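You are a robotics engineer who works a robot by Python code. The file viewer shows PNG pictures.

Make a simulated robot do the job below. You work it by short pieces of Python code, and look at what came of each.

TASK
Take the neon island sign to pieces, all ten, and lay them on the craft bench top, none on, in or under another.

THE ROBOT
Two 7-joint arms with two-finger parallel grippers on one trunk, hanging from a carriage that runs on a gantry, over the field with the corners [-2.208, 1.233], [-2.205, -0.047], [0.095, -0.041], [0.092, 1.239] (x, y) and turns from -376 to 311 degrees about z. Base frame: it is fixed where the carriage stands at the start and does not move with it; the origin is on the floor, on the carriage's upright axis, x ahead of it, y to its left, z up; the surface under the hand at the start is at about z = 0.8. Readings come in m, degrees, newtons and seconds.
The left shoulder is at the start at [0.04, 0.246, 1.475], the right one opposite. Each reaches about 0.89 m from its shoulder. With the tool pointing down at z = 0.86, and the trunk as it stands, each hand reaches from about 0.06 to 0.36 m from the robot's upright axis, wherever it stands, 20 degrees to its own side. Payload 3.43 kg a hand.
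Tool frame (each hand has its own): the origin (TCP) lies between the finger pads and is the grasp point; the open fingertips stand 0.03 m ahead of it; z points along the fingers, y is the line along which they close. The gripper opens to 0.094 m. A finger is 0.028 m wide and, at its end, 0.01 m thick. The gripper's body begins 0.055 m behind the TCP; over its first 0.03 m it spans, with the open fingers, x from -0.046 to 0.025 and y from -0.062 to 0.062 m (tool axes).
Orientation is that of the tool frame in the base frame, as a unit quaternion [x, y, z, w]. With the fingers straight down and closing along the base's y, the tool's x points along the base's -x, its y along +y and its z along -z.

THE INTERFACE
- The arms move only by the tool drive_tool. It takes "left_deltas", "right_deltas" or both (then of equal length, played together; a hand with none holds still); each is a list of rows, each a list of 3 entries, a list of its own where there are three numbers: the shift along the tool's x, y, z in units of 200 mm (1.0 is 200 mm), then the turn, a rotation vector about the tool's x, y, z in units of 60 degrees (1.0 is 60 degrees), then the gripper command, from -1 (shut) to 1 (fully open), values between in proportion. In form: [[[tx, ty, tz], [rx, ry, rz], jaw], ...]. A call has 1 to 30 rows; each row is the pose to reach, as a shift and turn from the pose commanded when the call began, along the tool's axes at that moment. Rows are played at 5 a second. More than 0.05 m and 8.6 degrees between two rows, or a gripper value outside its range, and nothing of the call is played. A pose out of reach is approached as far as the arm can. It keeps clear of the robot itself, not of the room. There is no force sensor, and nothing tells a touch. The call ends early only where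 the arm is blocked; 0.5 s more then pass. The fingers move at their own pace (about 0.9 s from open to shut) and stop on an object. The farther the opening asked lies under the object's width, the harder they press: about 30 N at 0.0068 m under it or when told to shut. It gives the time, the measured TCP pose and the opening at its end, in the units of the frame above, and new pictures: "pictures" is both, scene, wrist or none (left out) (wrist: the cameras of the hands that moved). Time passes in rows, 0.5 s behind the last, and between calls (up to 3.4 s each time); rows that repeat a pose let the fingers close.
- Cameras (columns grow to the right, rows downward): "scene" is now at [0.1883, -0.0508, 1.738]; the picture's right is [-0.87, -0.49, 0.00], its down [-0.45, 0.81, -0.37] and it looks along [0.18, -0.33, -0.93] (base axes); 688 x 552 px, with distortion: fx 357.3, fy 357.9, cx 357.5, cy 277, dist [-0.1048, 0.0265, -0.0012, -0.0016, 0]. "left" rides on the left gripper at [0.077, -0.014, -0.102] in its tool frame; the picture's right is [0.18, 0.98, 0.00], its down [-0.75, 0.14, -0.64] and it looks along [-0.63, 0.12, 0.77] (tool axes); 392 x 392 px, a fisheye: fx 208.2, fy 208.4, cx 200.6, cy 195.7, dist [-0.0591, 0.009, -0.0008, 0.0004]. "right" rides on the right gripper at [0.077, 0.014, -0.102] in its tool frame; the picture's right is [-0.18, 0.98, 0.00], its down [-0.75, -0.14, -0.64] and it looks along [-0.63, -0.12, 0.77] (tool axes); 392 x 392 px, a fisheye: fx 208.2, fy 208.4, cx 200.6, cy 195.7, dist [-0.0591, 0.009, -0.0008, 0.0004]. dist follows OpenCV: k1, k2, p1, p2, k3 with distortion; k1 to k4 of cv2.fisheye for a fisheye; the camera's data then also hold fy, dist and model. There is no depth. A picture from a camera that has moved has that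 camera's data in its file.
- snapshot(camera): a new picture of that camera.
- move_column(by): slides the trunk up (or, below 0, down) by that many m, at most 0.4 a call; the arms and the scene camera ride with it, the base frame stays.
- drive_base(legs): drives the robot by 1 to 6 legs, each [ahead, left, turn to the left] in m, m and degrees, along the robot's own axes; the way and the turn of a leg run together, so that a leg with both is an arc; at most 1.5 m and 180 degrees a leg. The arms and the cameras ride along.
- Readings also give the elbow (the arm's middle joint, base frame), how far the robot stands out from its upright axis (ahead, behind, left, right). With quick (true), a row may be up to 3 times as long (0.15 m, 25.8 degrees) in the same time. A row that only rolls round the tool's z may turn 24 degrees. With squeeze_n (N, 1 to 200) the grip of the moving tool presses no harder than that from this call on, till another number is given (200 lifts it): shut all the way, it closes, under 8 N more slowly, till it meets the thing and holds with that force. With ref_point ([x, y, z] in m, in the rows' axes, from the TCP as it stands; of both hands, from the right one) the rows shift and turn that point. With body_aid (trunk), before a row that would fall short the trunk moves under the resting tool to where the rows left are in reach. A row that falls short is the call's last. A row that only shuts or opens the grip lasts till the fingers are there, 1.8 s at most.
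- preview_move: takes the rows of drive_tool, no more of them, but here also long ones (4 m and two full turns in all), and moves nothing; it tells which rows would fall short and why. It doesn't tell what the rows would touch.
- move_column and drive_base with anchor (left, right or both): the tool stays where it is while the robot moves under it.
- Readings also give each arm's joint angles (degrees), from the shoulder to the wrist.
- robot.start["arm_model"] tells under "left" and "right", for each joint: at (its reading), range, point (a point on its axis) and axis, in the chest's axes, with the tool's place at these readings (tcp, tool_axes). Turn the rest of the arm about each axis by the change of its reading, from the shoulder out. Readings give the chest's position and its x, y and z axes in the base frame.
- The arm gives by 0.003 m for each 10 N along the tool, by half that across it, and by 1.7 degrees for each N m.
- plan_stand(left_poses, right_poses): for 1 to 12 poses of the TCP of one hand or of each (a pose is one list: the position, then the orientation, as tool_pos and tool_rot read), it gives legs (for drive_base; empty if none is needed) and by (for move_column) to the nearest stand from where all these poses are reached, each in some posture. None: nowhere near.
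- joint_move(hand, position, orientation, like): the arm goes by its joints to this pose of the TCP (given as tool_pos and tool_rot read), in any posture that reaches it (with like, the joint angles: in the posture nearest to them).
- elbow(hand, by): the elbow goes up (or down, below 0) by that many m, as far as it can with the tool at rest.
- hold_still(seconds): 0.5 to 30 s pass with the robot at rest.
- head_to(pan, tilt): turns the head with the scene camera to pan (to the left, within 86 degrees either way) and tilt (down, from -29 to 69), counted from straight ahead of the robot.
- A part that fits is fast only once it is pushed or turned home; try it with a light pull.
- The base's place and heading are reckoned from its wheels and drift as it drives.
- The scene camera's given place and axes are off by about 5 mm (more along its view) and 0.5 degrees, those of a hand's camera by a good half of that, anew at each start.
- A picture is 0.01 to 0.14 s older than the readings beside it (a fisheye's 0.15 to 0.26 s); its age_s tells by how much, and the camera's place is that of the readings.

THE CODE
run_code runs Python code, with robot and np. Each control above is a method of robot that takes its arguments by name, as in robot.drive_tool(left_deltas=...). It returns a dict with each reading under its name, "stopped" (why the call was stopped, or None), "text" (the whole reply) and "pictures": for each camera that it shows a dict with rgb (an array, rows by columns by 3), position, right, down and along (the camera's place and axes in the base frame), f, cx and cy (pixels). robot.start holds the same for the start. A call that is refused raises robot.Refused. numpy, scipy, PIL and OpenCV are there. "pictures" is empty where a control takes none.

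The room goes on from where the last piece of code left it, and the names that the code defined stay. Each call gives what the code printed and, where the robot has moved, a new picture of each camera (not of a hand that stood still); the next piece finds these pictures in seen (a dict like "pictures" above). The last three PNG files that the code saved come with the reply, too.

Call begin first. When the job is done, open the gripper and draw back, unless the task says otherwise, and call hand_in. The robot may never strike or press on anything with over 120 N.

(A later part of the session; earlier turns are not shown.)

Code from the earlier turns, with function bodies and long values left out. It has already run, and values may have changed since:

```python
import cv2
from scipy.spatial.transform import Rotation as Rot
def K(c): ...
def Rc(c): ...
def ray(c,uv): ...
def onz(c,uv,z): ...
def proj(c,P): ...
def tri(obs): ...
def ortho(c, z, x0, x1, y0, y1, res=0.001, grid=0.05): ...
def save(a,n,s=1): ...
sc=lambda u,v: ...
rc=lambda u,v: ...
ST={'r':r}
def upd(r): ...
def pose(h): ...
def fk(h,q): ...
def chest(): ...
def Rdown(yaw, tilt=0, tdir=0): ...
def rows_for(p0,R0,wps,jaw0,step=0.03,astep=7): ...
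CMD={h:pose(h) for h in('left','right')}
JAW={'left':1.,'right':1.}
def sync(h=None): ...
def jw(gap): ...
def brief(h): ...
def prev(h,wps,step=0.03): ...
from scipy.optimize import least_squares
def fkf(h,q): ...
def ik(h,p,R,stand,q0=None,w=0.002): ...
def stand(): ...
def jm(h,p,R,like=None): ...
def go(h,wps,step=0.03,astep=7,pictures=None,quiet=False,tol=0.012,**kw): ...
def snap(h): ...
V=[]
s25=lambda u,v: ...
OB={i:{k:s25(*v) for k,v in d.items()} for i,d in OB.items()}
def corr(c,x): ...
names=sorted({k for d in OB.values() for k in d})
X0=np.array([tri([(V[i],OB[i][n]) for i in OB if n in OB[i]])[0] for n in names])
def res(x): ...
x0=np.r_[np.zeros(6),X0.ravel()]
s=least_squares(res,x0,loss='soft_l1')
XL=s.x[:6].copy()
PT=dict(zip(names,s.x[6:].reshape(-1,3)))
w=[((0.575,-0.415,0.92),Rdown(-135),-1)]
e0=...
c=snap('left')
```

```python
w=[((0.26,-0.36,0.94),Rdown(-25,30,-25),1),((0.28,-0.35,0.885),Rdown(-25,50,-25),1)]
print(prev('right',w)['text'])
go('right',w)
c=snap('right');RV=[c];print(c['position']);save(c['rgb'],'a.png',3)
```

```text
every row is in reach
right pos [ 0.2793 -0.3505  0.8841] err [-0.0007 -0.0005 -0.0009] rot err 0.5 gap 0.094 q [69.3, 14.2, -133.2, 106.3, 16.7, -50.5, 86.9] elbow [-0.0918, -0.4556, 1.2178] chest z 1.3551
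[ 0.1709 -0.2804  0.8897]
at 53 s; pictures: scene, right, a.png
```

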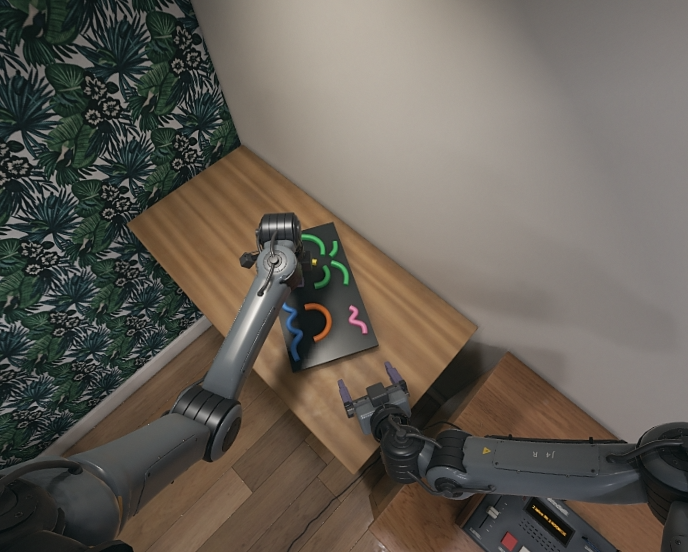

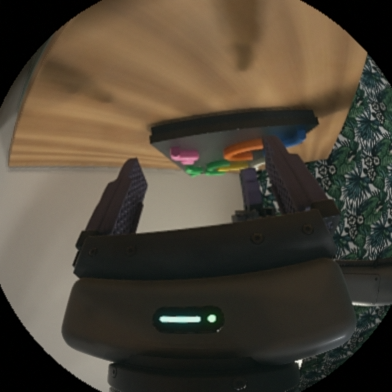

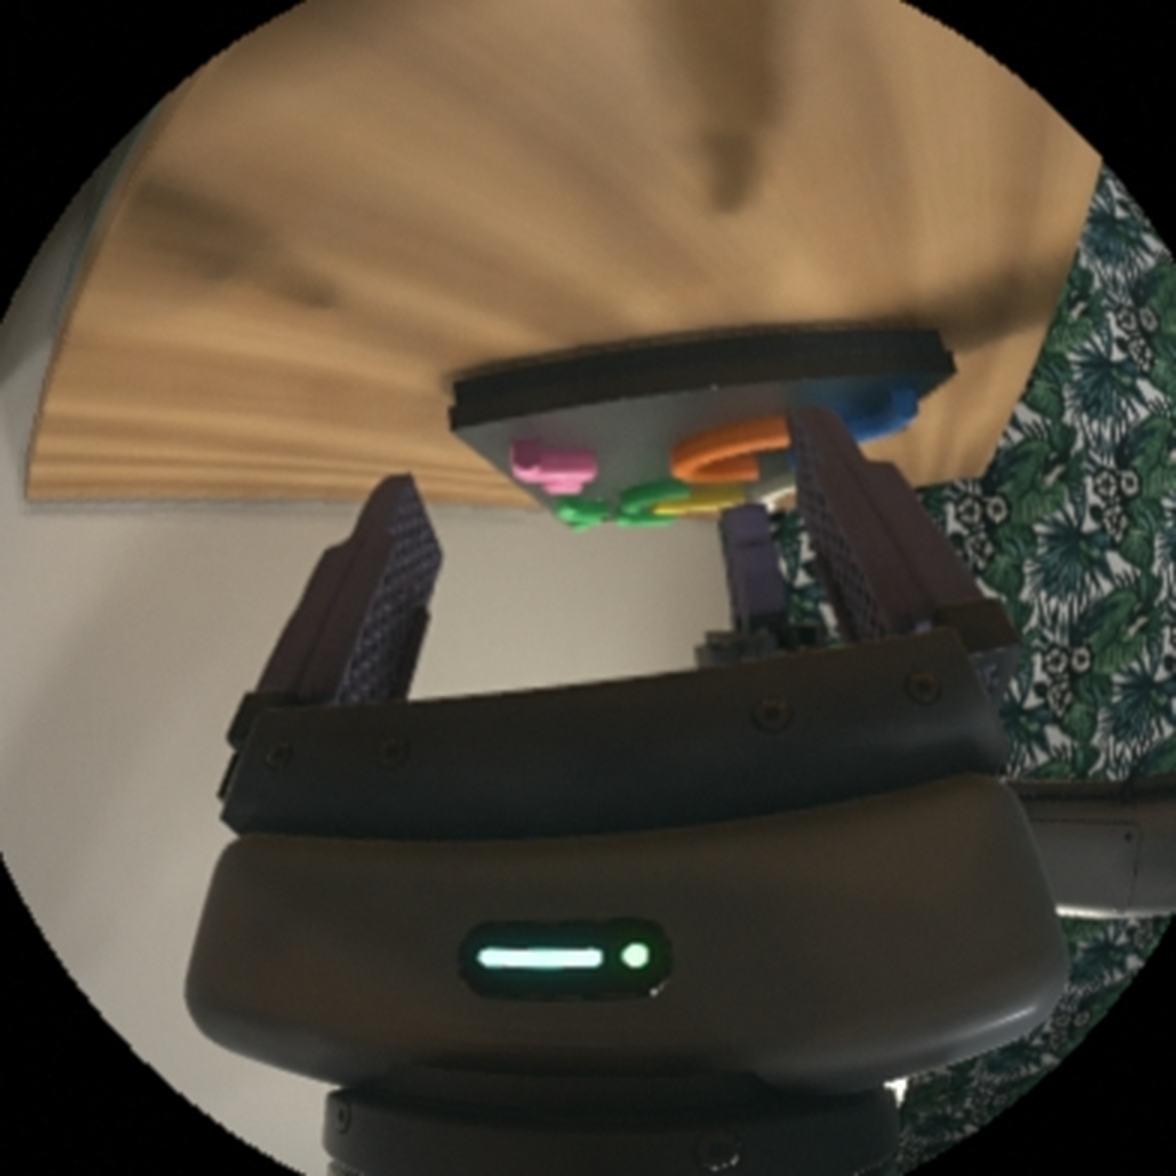

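```python
a=RV[0]['rgb'][95:190,135:335][::-1,::-1].astype(float)
save(np.clip((a/255)**0.6*255,0,255).astype(np.uint8),'a.png',6)
def overlay(h,c,z=0.831,half=0.1,res=0.00025,gap=None,X=None):
    p,R=pose(h);cc=corr(c,XL if h=='left' else XR)
    tip=p+R.apply([0,0,0.025])
    x0,y1=tip[0]-half,tip[1]+half
    o=ortho(cc,z,x0,tip[0]+half,tip[1]-half,y1,res,0.02)
    g=ST['r'][h+'_finger_gap'] if gap is None else gap
    px=lambda P:(int((P[0]-x0)/res),int((y1-P[1])/res))
    for s_ in(1,-1):
        Q=[tip+R.apply([a,s_*b,0]) for a,b in((-.014,g/2),(.014,g/2),(.014,g/2+.01),(-.014,g/2+.01))]
        cv2.polylines(o,[np.array([px(q) for q in Q])],True,(255,0,0),1)
    cv2.line(o,px(tip+R.apply([-.014,0,0])),px(tip+R.apply([.014,0,0])),(255,0,0),1)
    return o
XR=np.zeros(6)
go('left',[((0.575,-0.415,0.885),Rdown(-135),jw(0.034)),((0.622,-0.467,0.885),Rdown(-134),jw(0.034))],step=0.02)
c=snap('left');save(overlay('left',c),'b.png');save(c['rgb'],'c.png',2.5)
```

```text
left pos [ 0.6221 -0.4657  0.8834] err [ 0.0001  0.0013 -0.0016] rot err 0.2 gap 0.0338 q [30.5, 5.6, 7.0, 62.9, 19.2, -94.1, -90.9] elbow [0.4294, -0.161, 1.0783] chest z 1.3551
at 55 s; pictures: scene, left, a.png, b.png, c.png
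```

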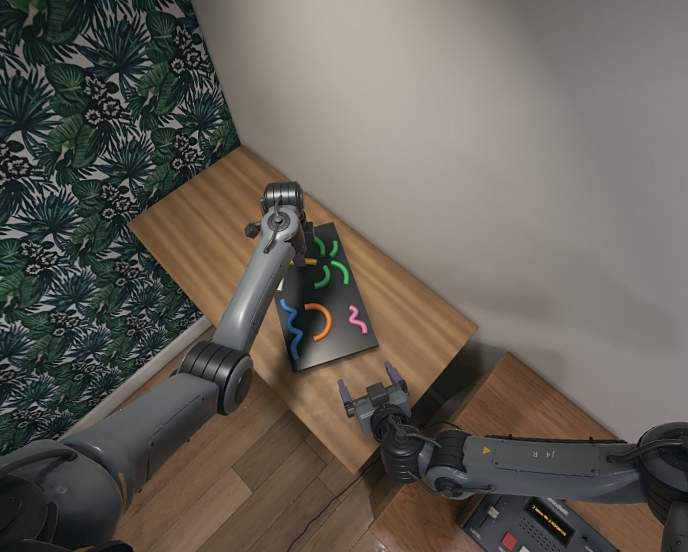

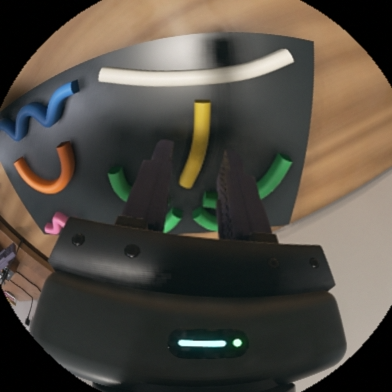

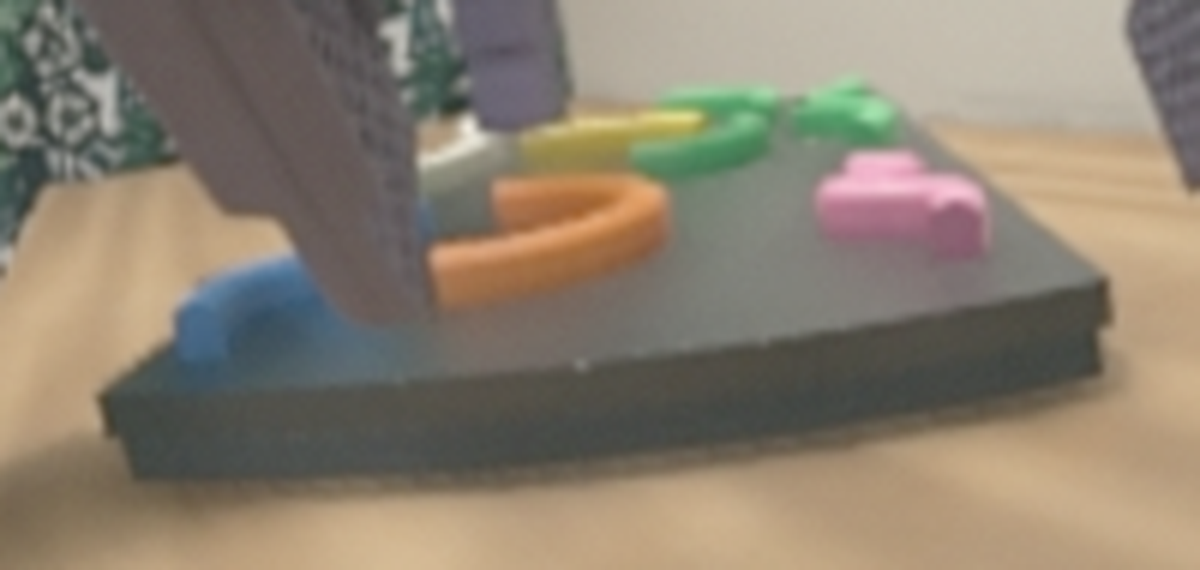

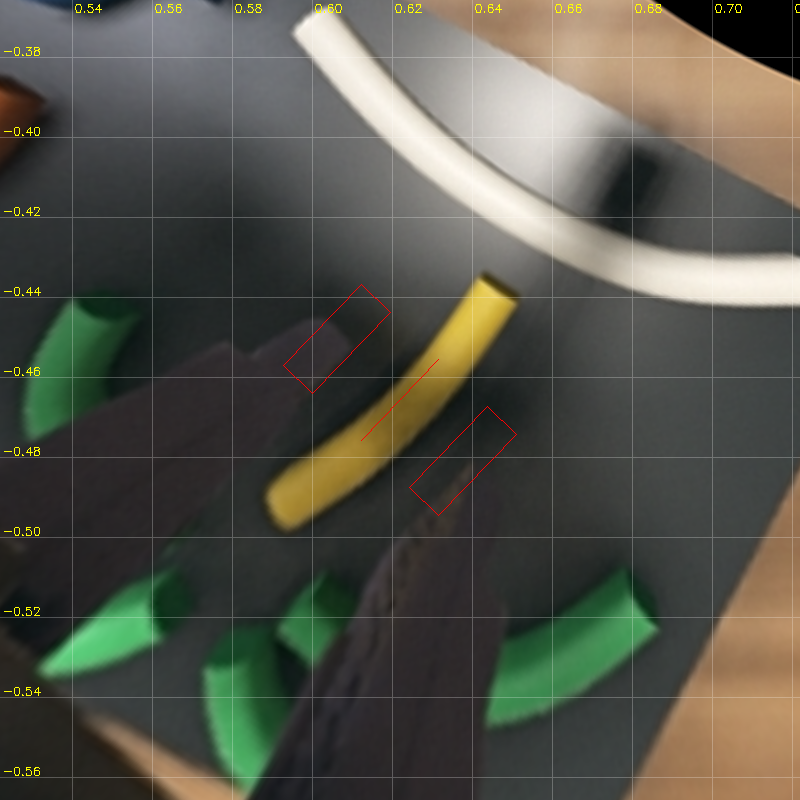

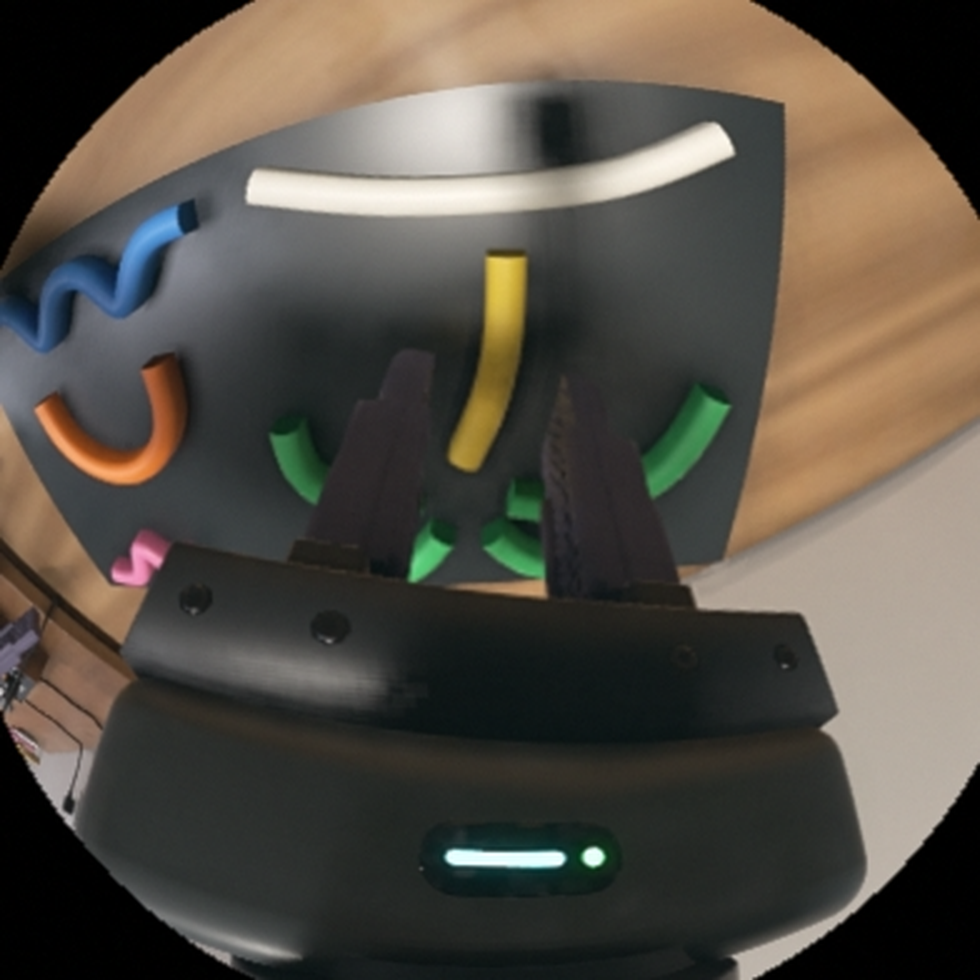

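```python
def side(n=None):
    c=robot.snapshot(camera='right')['pictures']['right']
    a=c['rgb'][95:200,135:335][::-1,::-1].astype(float)
    return np.clip((a/255)**0.6*255,0,255).astype(np.uint8)
g=np.array([0.6228,-0.4672]);Rg=Rdown(-135)
go('left',[((*g,0.866),Rg,jw(0.034),0.01),((*g,0.8565),Rg,jw(0.034),0.004)])
c=snap('left');save(overlay('left',c,half=0.06,res=0.0002),'b.png')
go('left',[((*g,0.8565),Rg,-1)]*6,squeeze_n=20)
sv=[side()]
for z in(0.860,0.864,0.868):
    go('left',[((*g,z),Rg,-1,0.002)]);sv.append(side())
save(np.vstack([np.hstack(sv[:2]),np.hstack(sv[2:])]),'a.png',3.5)
c=snap('left');save(c['rgb'],'c.png',2.5)
```

```text
left pos [ 0.6228 -0.466   0.8567] err [0.     0.0012 0.0002] rot err 0.3 gap 0.0338 q [31.2, 4.9, 8.6, 57.6, 17.4, -89.3, -91.3] elbow [0.428, -0.1646, 1.084] chest z 1.3551
left pos [ 0.6233 -0.4665  0.8571] err [0.0005 0.0007 0.0006] rot err 0.3 gap 0.0116 q [31.1, 4.9, 8.6, 57.8, 17.6, -89.2, -91.1] elbow [0.428, -0.1646, 1.084] chest z 1.3551
left pos [ 0.6232 -0.4654  0.861 ] err [0.0004 0.0018 0.001 ] rot err 0.2 gap 0.0116 q [30.9, 5.0, 8.3, 58.6, 17.6, -89.7, -91.1] elbow [0.4302, -0.166, 1.0817] chest z 1.3552
left pos [ 0.6231 -0.4671  0.8637] err [ 0.0003  0.0001 -0.0003] rot err 0.2 gap 0.0116 q [30.9, 5.1, 8.3, 59.1, 17.6, -90.4, -91.2] elbow [0.4313, -0.1649, 1.081] chest z 1.3551
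left pos [ 0.6237 -0.4678  0.8679] err [ 0.0009 -0.0006 -0.0001] rot err 0.2 gap 0.0116 q [30.9, 5.2, 8.0, 59.8, 17.6, -91.2, -91.1] elbow [0.4313, -0.1649, 1.081] chest z 1.3551
at 62 s; pictures: scene, left, b.png, a.png, c.png
```

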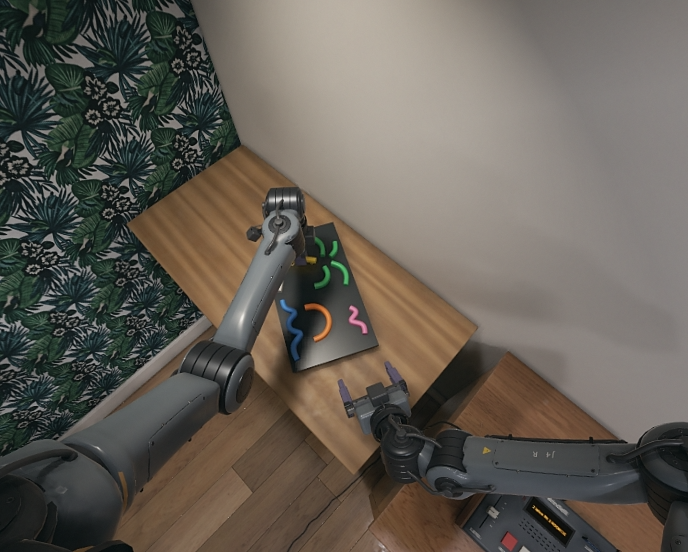

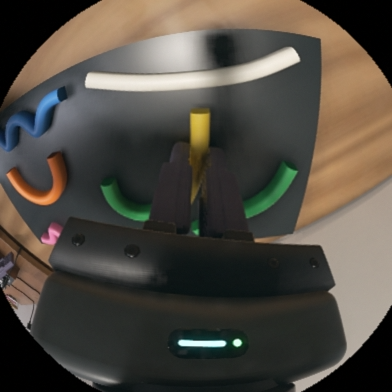

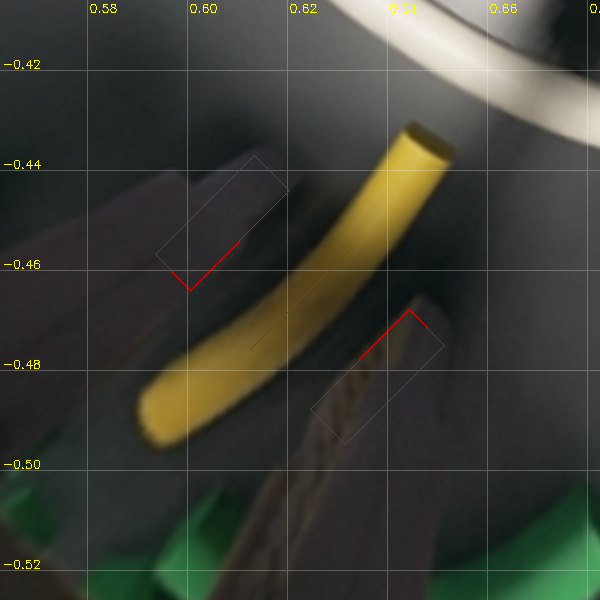

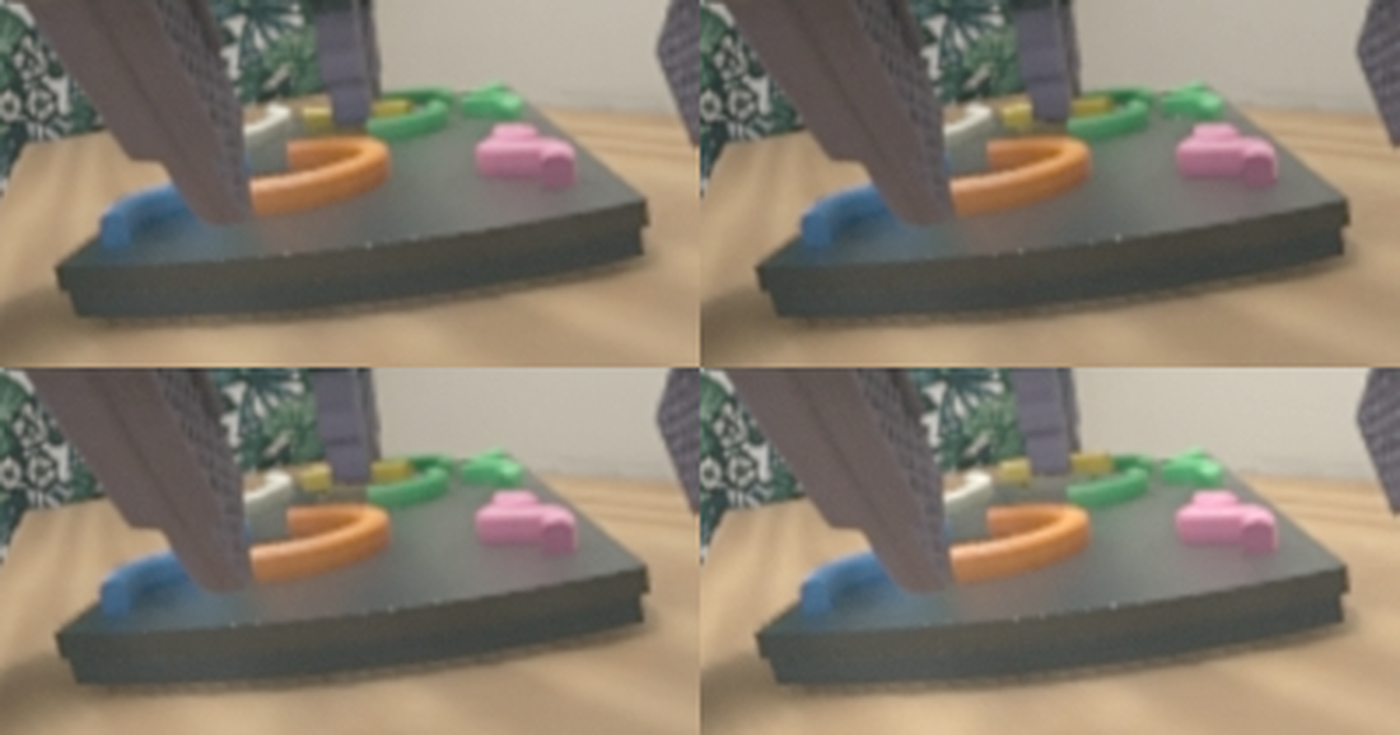

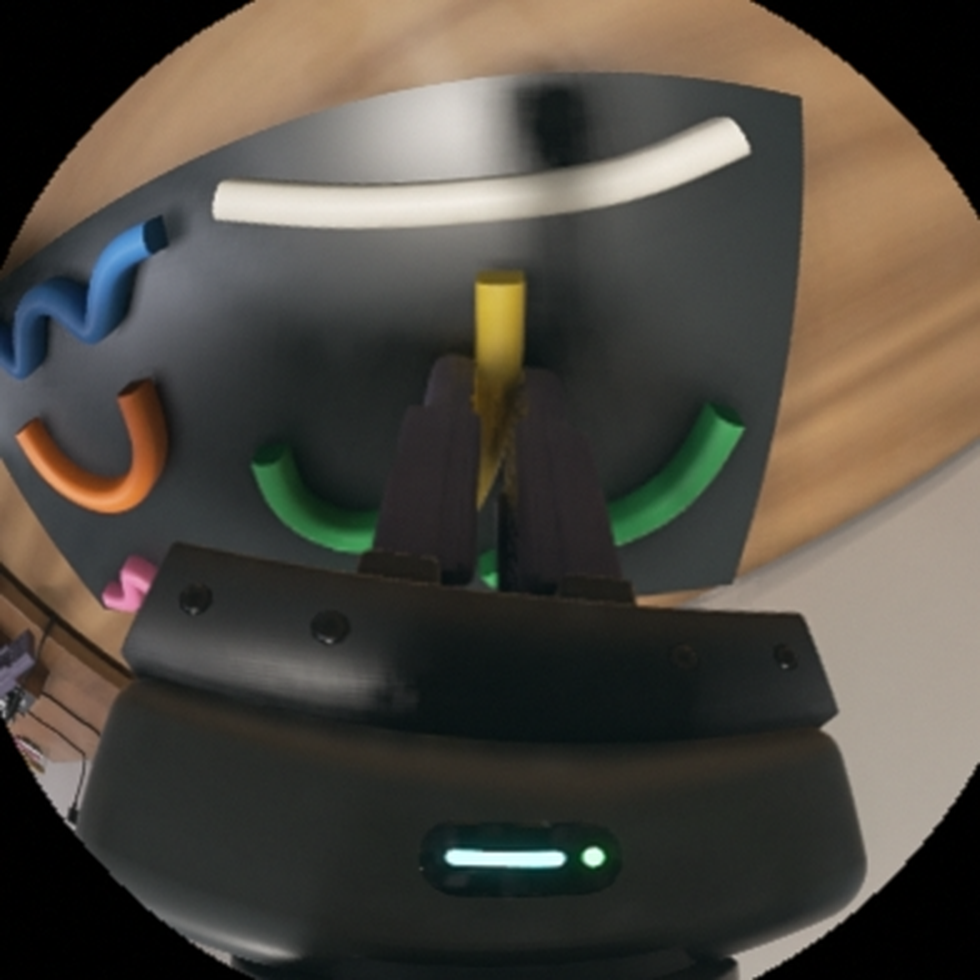

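```python
go('left',[((*g,0.88),Rg,-1,0.004),((*g,0.905),Rg,-1,0.01)])
robot.hold_still(seconds=0.5)
c=robot.snapshot(camera='right')['pictures']['right']
a=c['rgb'][135:215,190:290][::-1,::-1].astype(float);save(np.clip((a/255)**0.6*255,0,255).astype(np.uint8),'a.png',10)
c=snap('left');save(np.clip((c['rgb']/255)**0.6*255,0,255).astype(np.uint8),'c.png',2.5)
```

```text
left pos [ 0.6244 -0.4661  0.9043] err [ 0.0016  0.0011 -0.0007] rot err 0.2 gap 0.0116 q [30.4, 6.3, 6.4, 66.0, 17.9, -97.3, -90.4] elbow [0.4372, -0.1598, 1.0808] chest z 1.3551
at 65 s; pictures: scene, left, a.png, c.png
```

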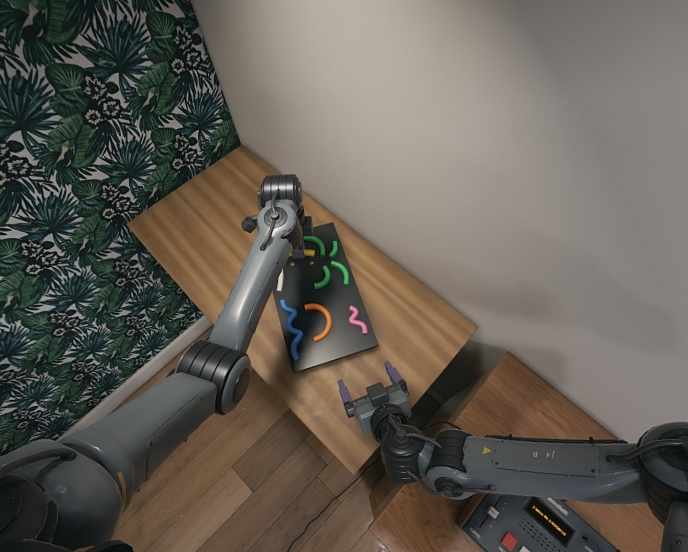

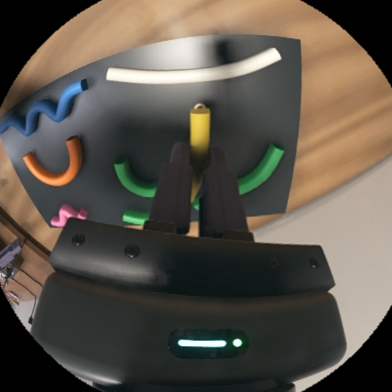

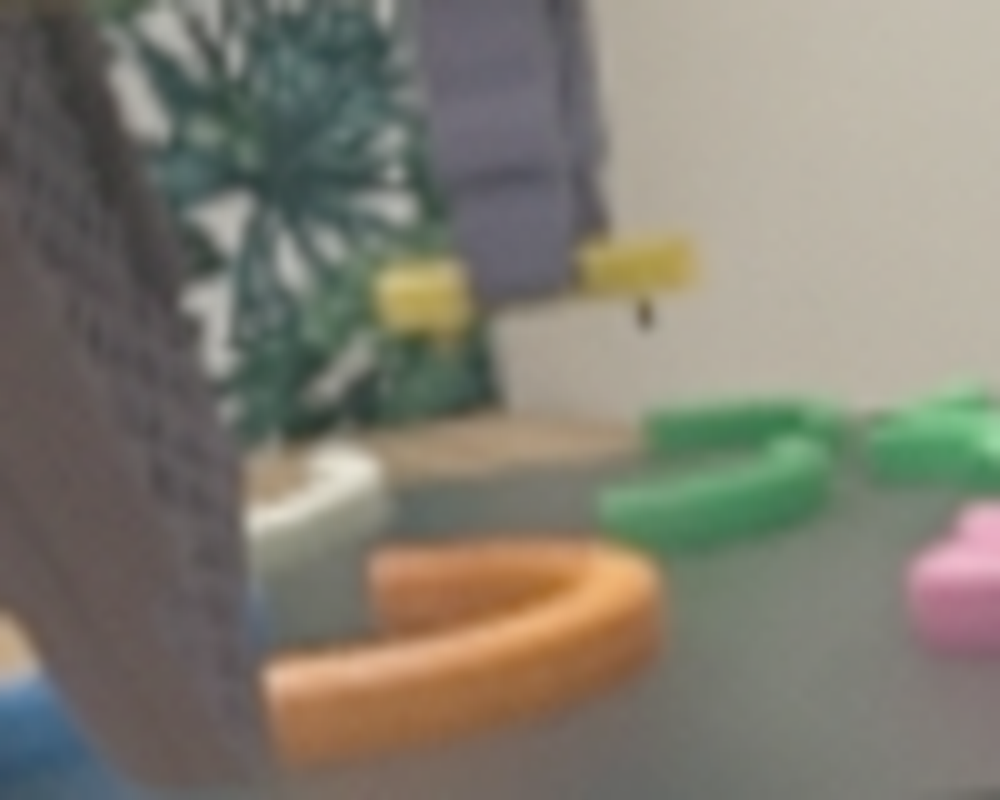

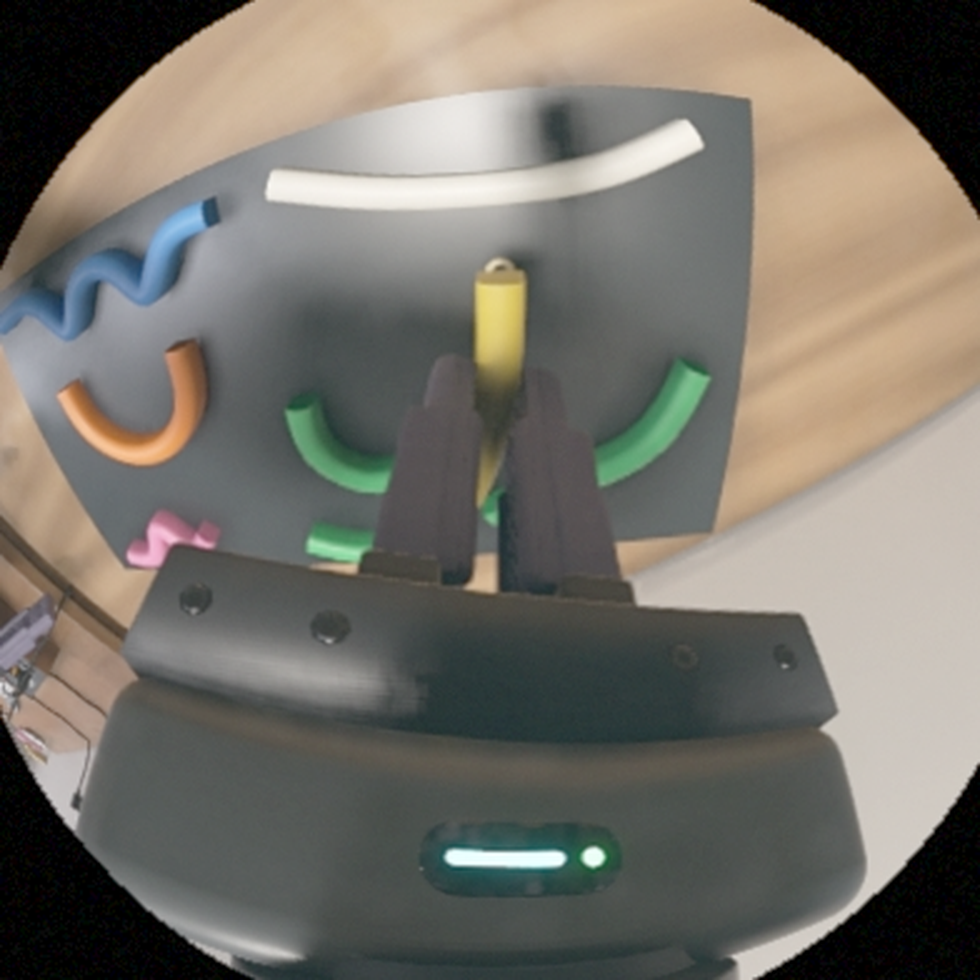

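```python
w=[((0.70,-0.38,0.905),Rdown(-120),-1),((0.83,-0.295,0.885),Rdown(-95),-1)]
print(prev('left',w+[((0.83,-0.295,0.84),Rdown(-95),-1)])['text'])
r=go('left',w,step=0.02)
S=robot.snapshot(camera='scene')['pictures']['scene']
save(ortho(S,0.80,0.1,1.2,-0.72,-0.12,0.001),'a.png')
c=snap('left');save(ortho(corr(c,XL),0.80,0.5,1.15,-0.7,-0.12,0.001),'b.png')
```

```text
every row is in reach
left pos [ 0.8285 -0.2951  0.8854] err [-0.0015 -0.0001  0.0004] rot err 0.3 gap 0.0116 q [32.1, 20.8, 29.4, 52.2, 27.8, -89.9, -87.5] elbow [0.5222, -0.1189, 1.1071] chest z 1.3554
at 68 s; pictures: scene, left, a.png, b.png
```

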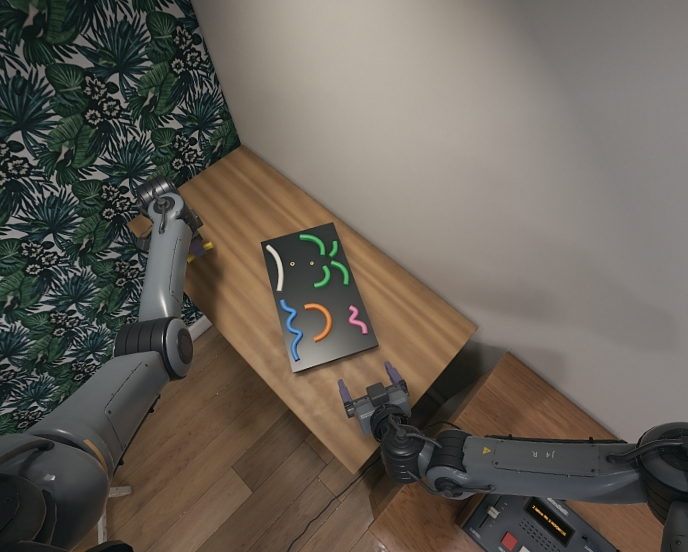

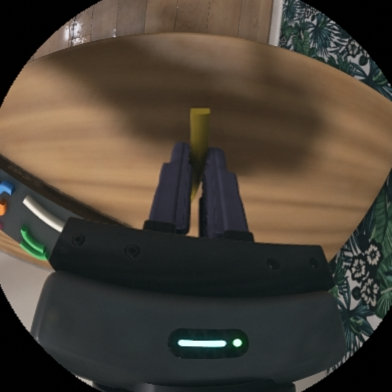

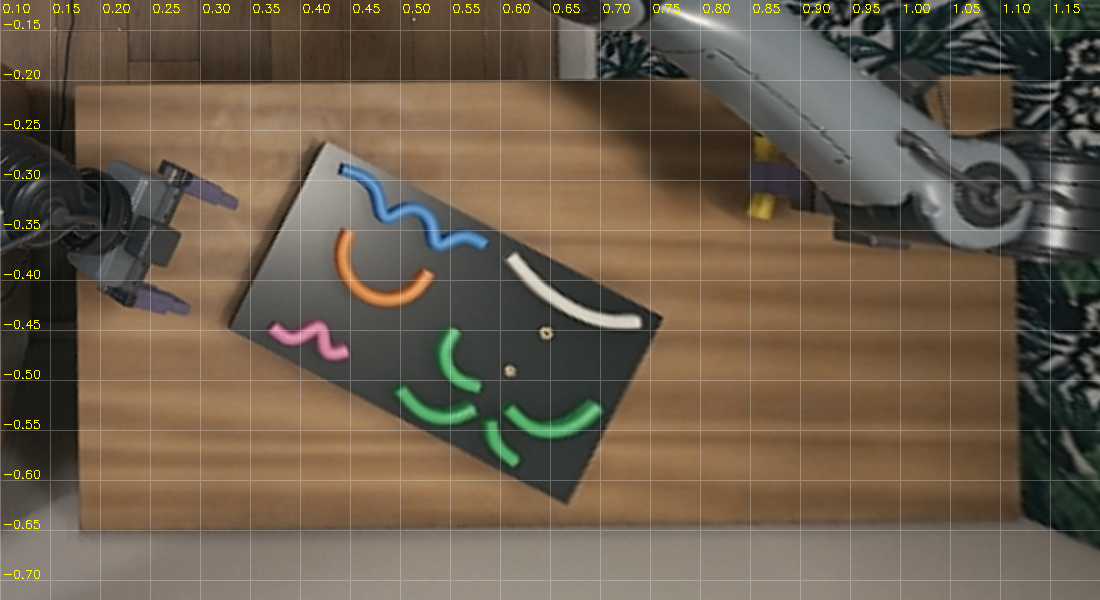

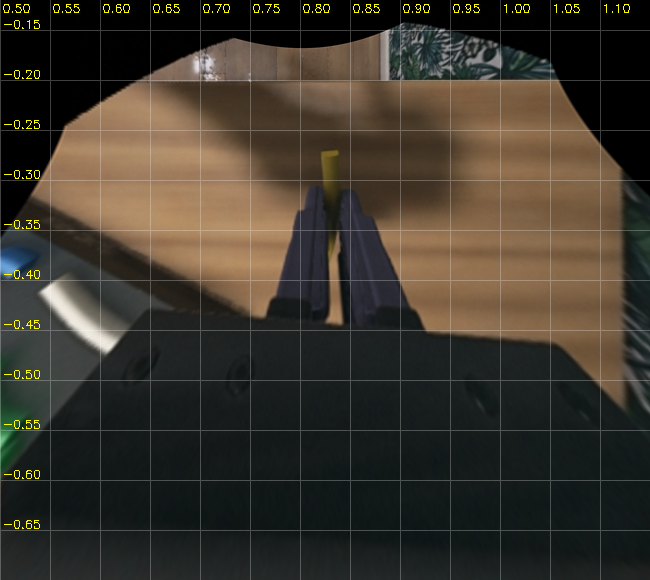

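```python
def touch(h,xy,R,z0,z1,dz=0.0015,thr=0.0019):
    es=[]
    for z in np.arange(z0,z1-1e-6,-dz):
        go(h,[((*xy,z),R,JAW[h])]*2,quiet=True)
        p,_=pose(h);e=p[2]-z;es.append(e);print('%.4f meas %.4f e %.4f gap %.4f'%(z,p[2],e,ST['r'][h+'_finger_gap']))
        if len(es)>2 and e-np.mean(es[:2])>thr:return p[2]
    return None
pl=(0.83,-0.295);Rp=Rdown(-95)
go('left',[((*pl,0.853),Rp,-1,0.008)])
c0=snap('left')
print(touch('left',pl,Rp,0.850,0.837))
c=snap('left');save(np.hstack([c0['rgb'][80:240,140:260],c['rgb'][80:240,140:260]]),'a.png',5)
```

```text
left pos [ 0.8309 -0.2942  0.8531] err [0.0009 0.0008 0.0001] rot err 0.3 gap 0.0116 q [33.6, 20.5, 31.9, 45.6, 25.2, -83.8, -86.6] elbow [0.5217, -0.1281, 1.1125] chest z 1.3554
0.8500 meas 0.8504 e 0.0004 gap 0.0116
0.8485 meas 0.8479 e -0.0006 gap 0.0116
0.8470 meas 0.8471 e 0.0001 gap 0.0116
0.8455 meas 0.8450 e -0.0005 gap 0.0116
0.8440 meas 0.8440 e -0.0000 gap 0.0116
0.8425 meas 0.8425 e -0.0000 gap 0.0116
0.8410 meas 0.8406 e -0.0004 gap 0.0116
0.8395 meas 0.8405 e 0.0010 gap 0.0116
0.8380 meas 0.8404 e 0.0024 gap 0.0116
0.8404
at 75 s; pictures: scene, left, a.png
```

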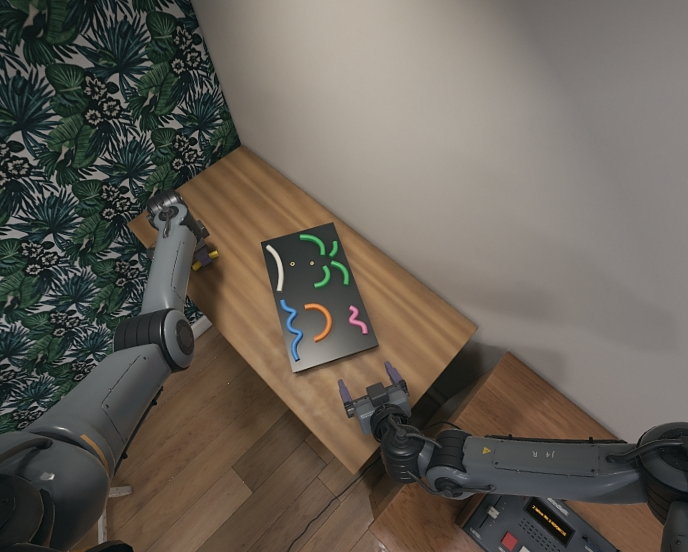

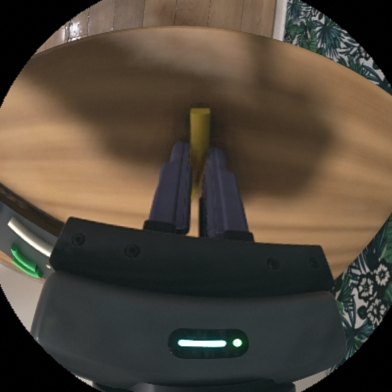

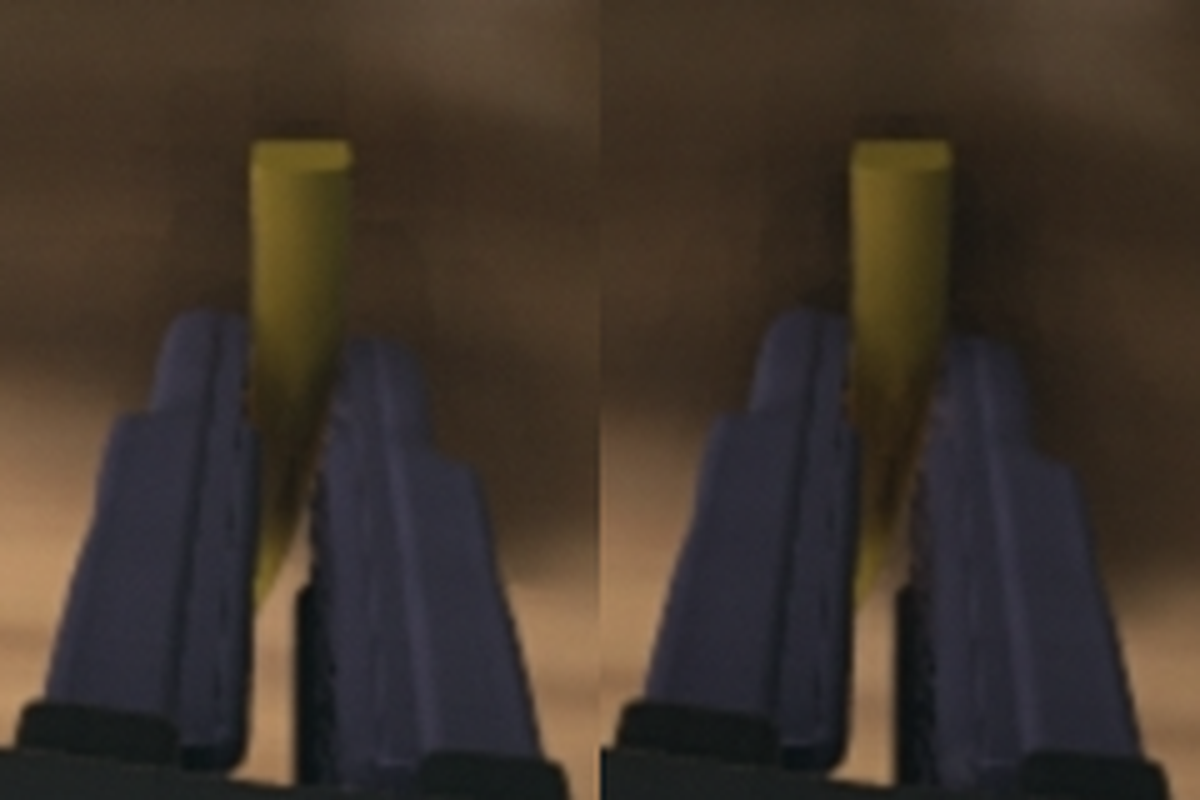

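```python
def release(h,xy,R,z,gaps=(0.016,0.020,0.024,0.028,0.032,0.037,0.042,0.048,0.054),up=0.89):
    w=[((*xy,z),R,JAW[h])]
    for g_ in gaps:w+=[((*xy,z),R,jw(g_))]*2
    w+=[((*xy,z),R,jw(gaps[-1]))]*2
    go(h,w)
    c=snap(h)
    go(h,[((*xy,up),R,jw(gaps[-1]),0.01)])
    return c
c0=release('left',pl,Rp,0.8402)
c=snap('left');save(np.hstack([c0['rgb'][60:240,120:280],c['rgb'][60:240,120:280]]),'a.png',4)
```

```text
left pos [ 0.8305 -0.2948  0.8403] err [0.0005 0.0002 0.0001] rot err 0.3 gap 0.0534 q [34.6, 20.8, 33.0, 42.1, 23.8, -81.1, -85.7] elbow [0.526, -0.1311, 1.1151] chest z 1.3554
left pos [ 0.8301 -0.2953  0.8905] err [ 0.0001 -0.0003  0.0005] rot err 0.2 gap 0.0534 q [31.8, 21.0, 29.4, 53.2, 26.6, -91.0, -86.1] elbow [0.5234, -0.1222, 1.1066] chest z 1.3554
at 82 s; pictures: scene, left, a.png
```

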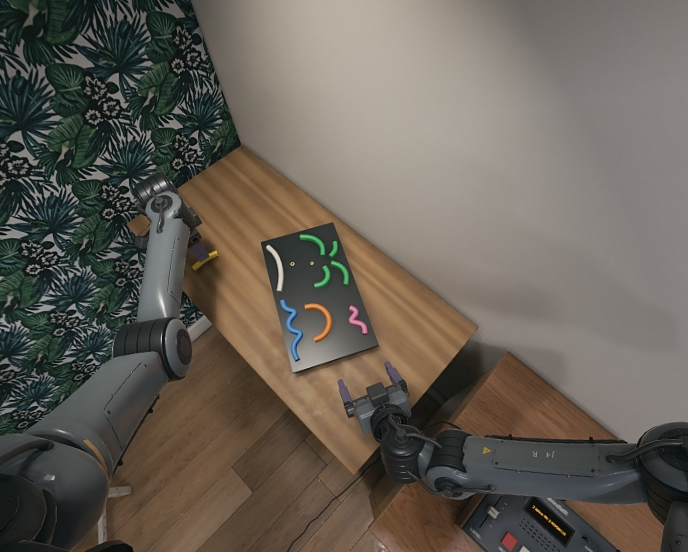

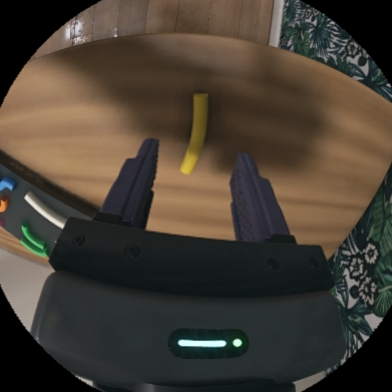

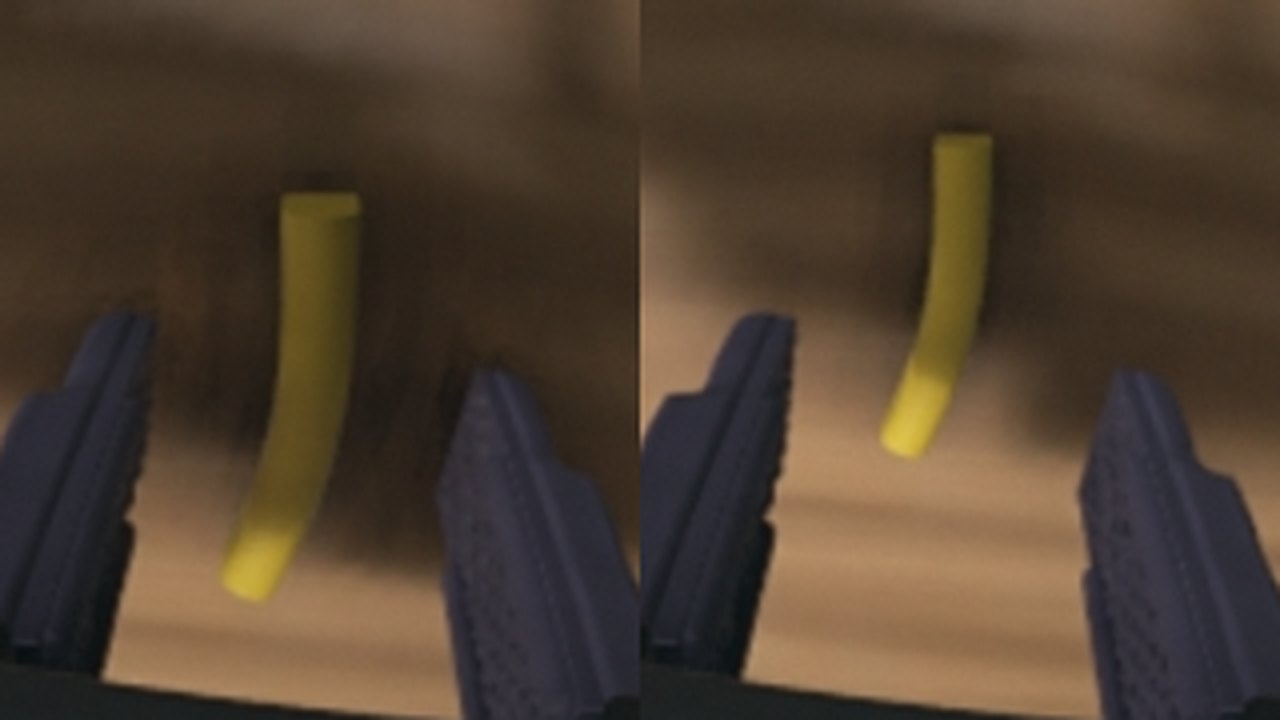

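```python
def overlay(h,c,z=0.831,half=0.09,res=0.0002,gap=None):
    p,R=pose(h);cc=corr(c,XL if h=='left' else XR)
    tip=p+R.apply([0,0,0.025])
    x0,y1=tip[0]-half,tip[1]+half
    o=ortho(cc,z,x0,tip[0]+half,tip[1]-half,y1,res,0.02)
    g=ST['r'][h+'_finger_gap'] if gap is None else gap
    px=lambda P:(int((P[0]-x0)/res),int((y1-P[1])/res))
    for s_ in(1,-1):
        Q=[tip+R.apply([a,s_*b,0]) for a,b in((-.014,g/2),(.014,g/2),(.014,g/2+.01),(-.014,g/2+.01))]
        cv2.polylines(o,[np.array([px(q) for q in Q])],True,(255,0,0),2)
    cv2.line(o,px(tip+R.apply([-.014,0,0])),px(tip+R.apply([.014,0,0])),(255,0,0),2)
    cv2.circle(o,px(tip),4,(0,0,255),-1)
    return o
def hover(h,g,psi,gap=0.034,via=(),z=0.885):
    w=list(via)+[((*g,z+0.01),Rdown(psi),jw(gap)),((*g,z),Rdown(psi),jw(gap))]
    t=prev(h,w+[((*g,0.856),Rdown(psi),jw(gap))])['text'];print(t)
    assert t.startswith('every')
    go(h,w);c=snap(h);save(overlay(h,c),'b.png');return c
c=hover('left',(0.657,-0.4195),-208,via=[((0.74,-0.36,0.90),Rdown(-150),jw(0.034))])
```

```text
every row is in reach
left pos [ 0.6565 -0.4189  0.884 ] err [-0.0005  0.0006 -0.001 ] rot err 0.3 gap 0.0344 q [26.2, 8.0, 20.7, 68.5, -21.4, -96.4, -137.7] elbow [0.4437, -0.1325, 1.067] chest z 1.3554
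at 87 s; pictures: scene, left, b.png
```

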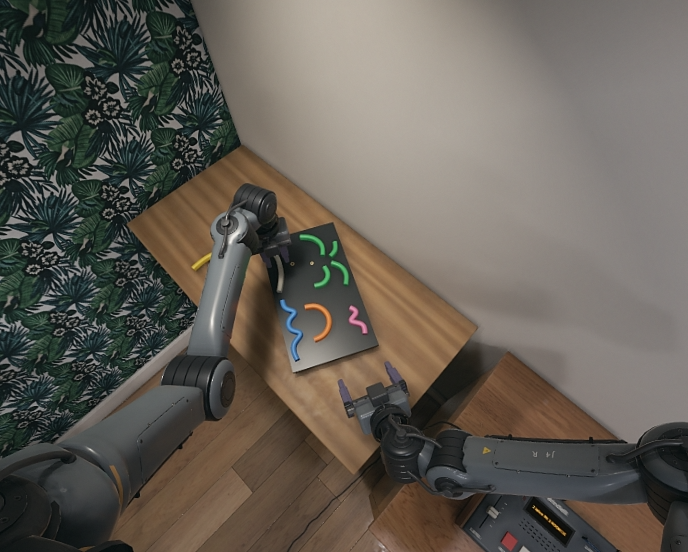

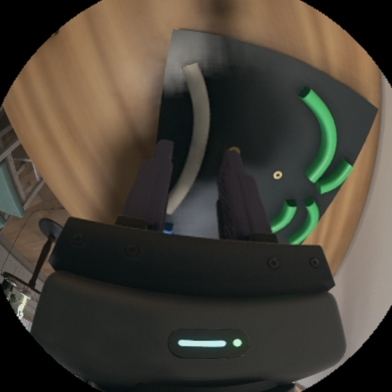

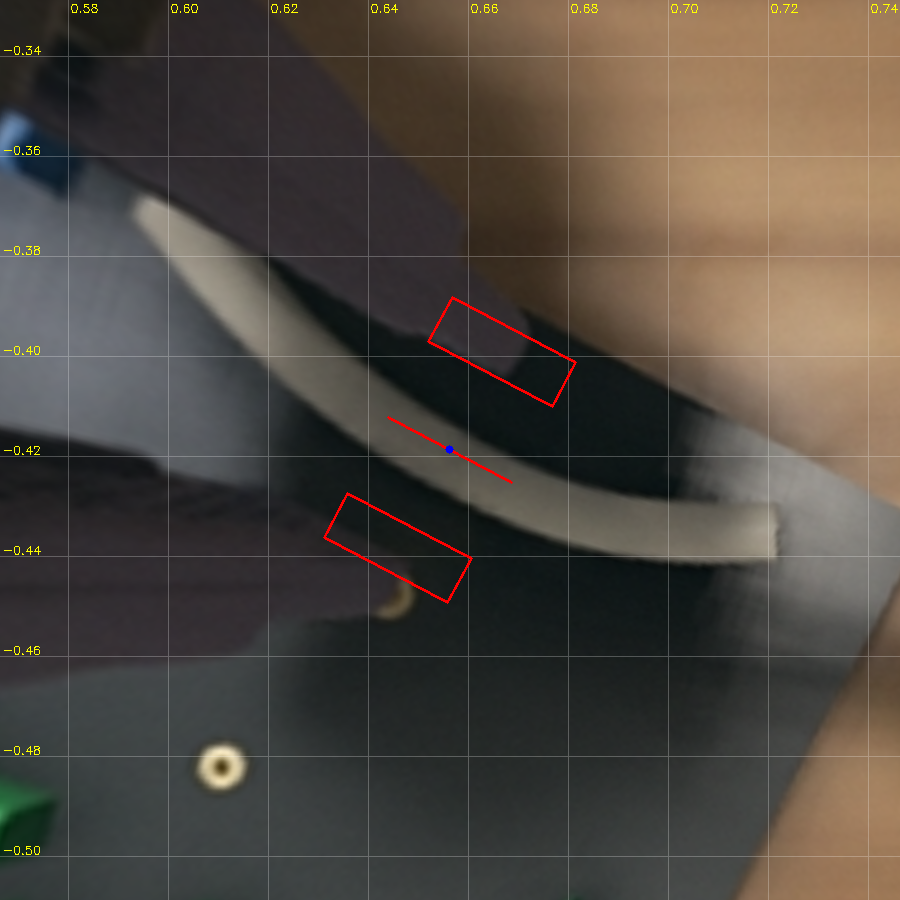

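```python
def pick(h,g,R,gap=0.034,zg=0.8565,sq=20,watch=True,top=0.869):
    go(h,[((*g,0.866),R,jw(gap),0.01),((*g,zg),R,jw(gap),0.004)],quiet=True)
    go(h,[((*g,zg),R,-1)]*6,squeeze_n=sq)
    zm=pose(h)[0][2]
    sv=[side()] if watch else []
    for z in(zg+0.004,zg+0.008,top):
        go(h,[((*g,z),R,-1,0.002)],quiet=True);print('  z cmd %.4f err'%z,pose(h)[0]-CMD[h][0],ST['r'][h+'_finger_gap'])
        if watch:sv.append(side())
    if watch:save(np.vstack([np.hstack(sv[:2]),np.hstack(sv[2:])]),'a.png',3)
    return zm
g=(0.6565,-0.4197);Rg=Rdown(-208)
zm=pick('left',g,Rg)
```

```text
left pos [ 0.658  -0.4208  0.8572] err [ 0.0015 -0.0011  0.0007] rot err 0.4 gap 0.0114 q [25.9, 9.0, 19.1, 64.0, -21.2, -91.7, -137.1] elbow [0.4498, -0.1301, 1.0713] chest z 1.3554
  z cmd 0.8605 err [ 0.0002  0.002  -0.0004] 0.0114
  z cmd 0.8645 err [-0.0007 -0.0001  0.0002] 0.0113
  z cmd 0.8690 err [-0.0007  0.0011  0.0004] 0.0113
at 94 s; pictures: scene, left, a.png
```

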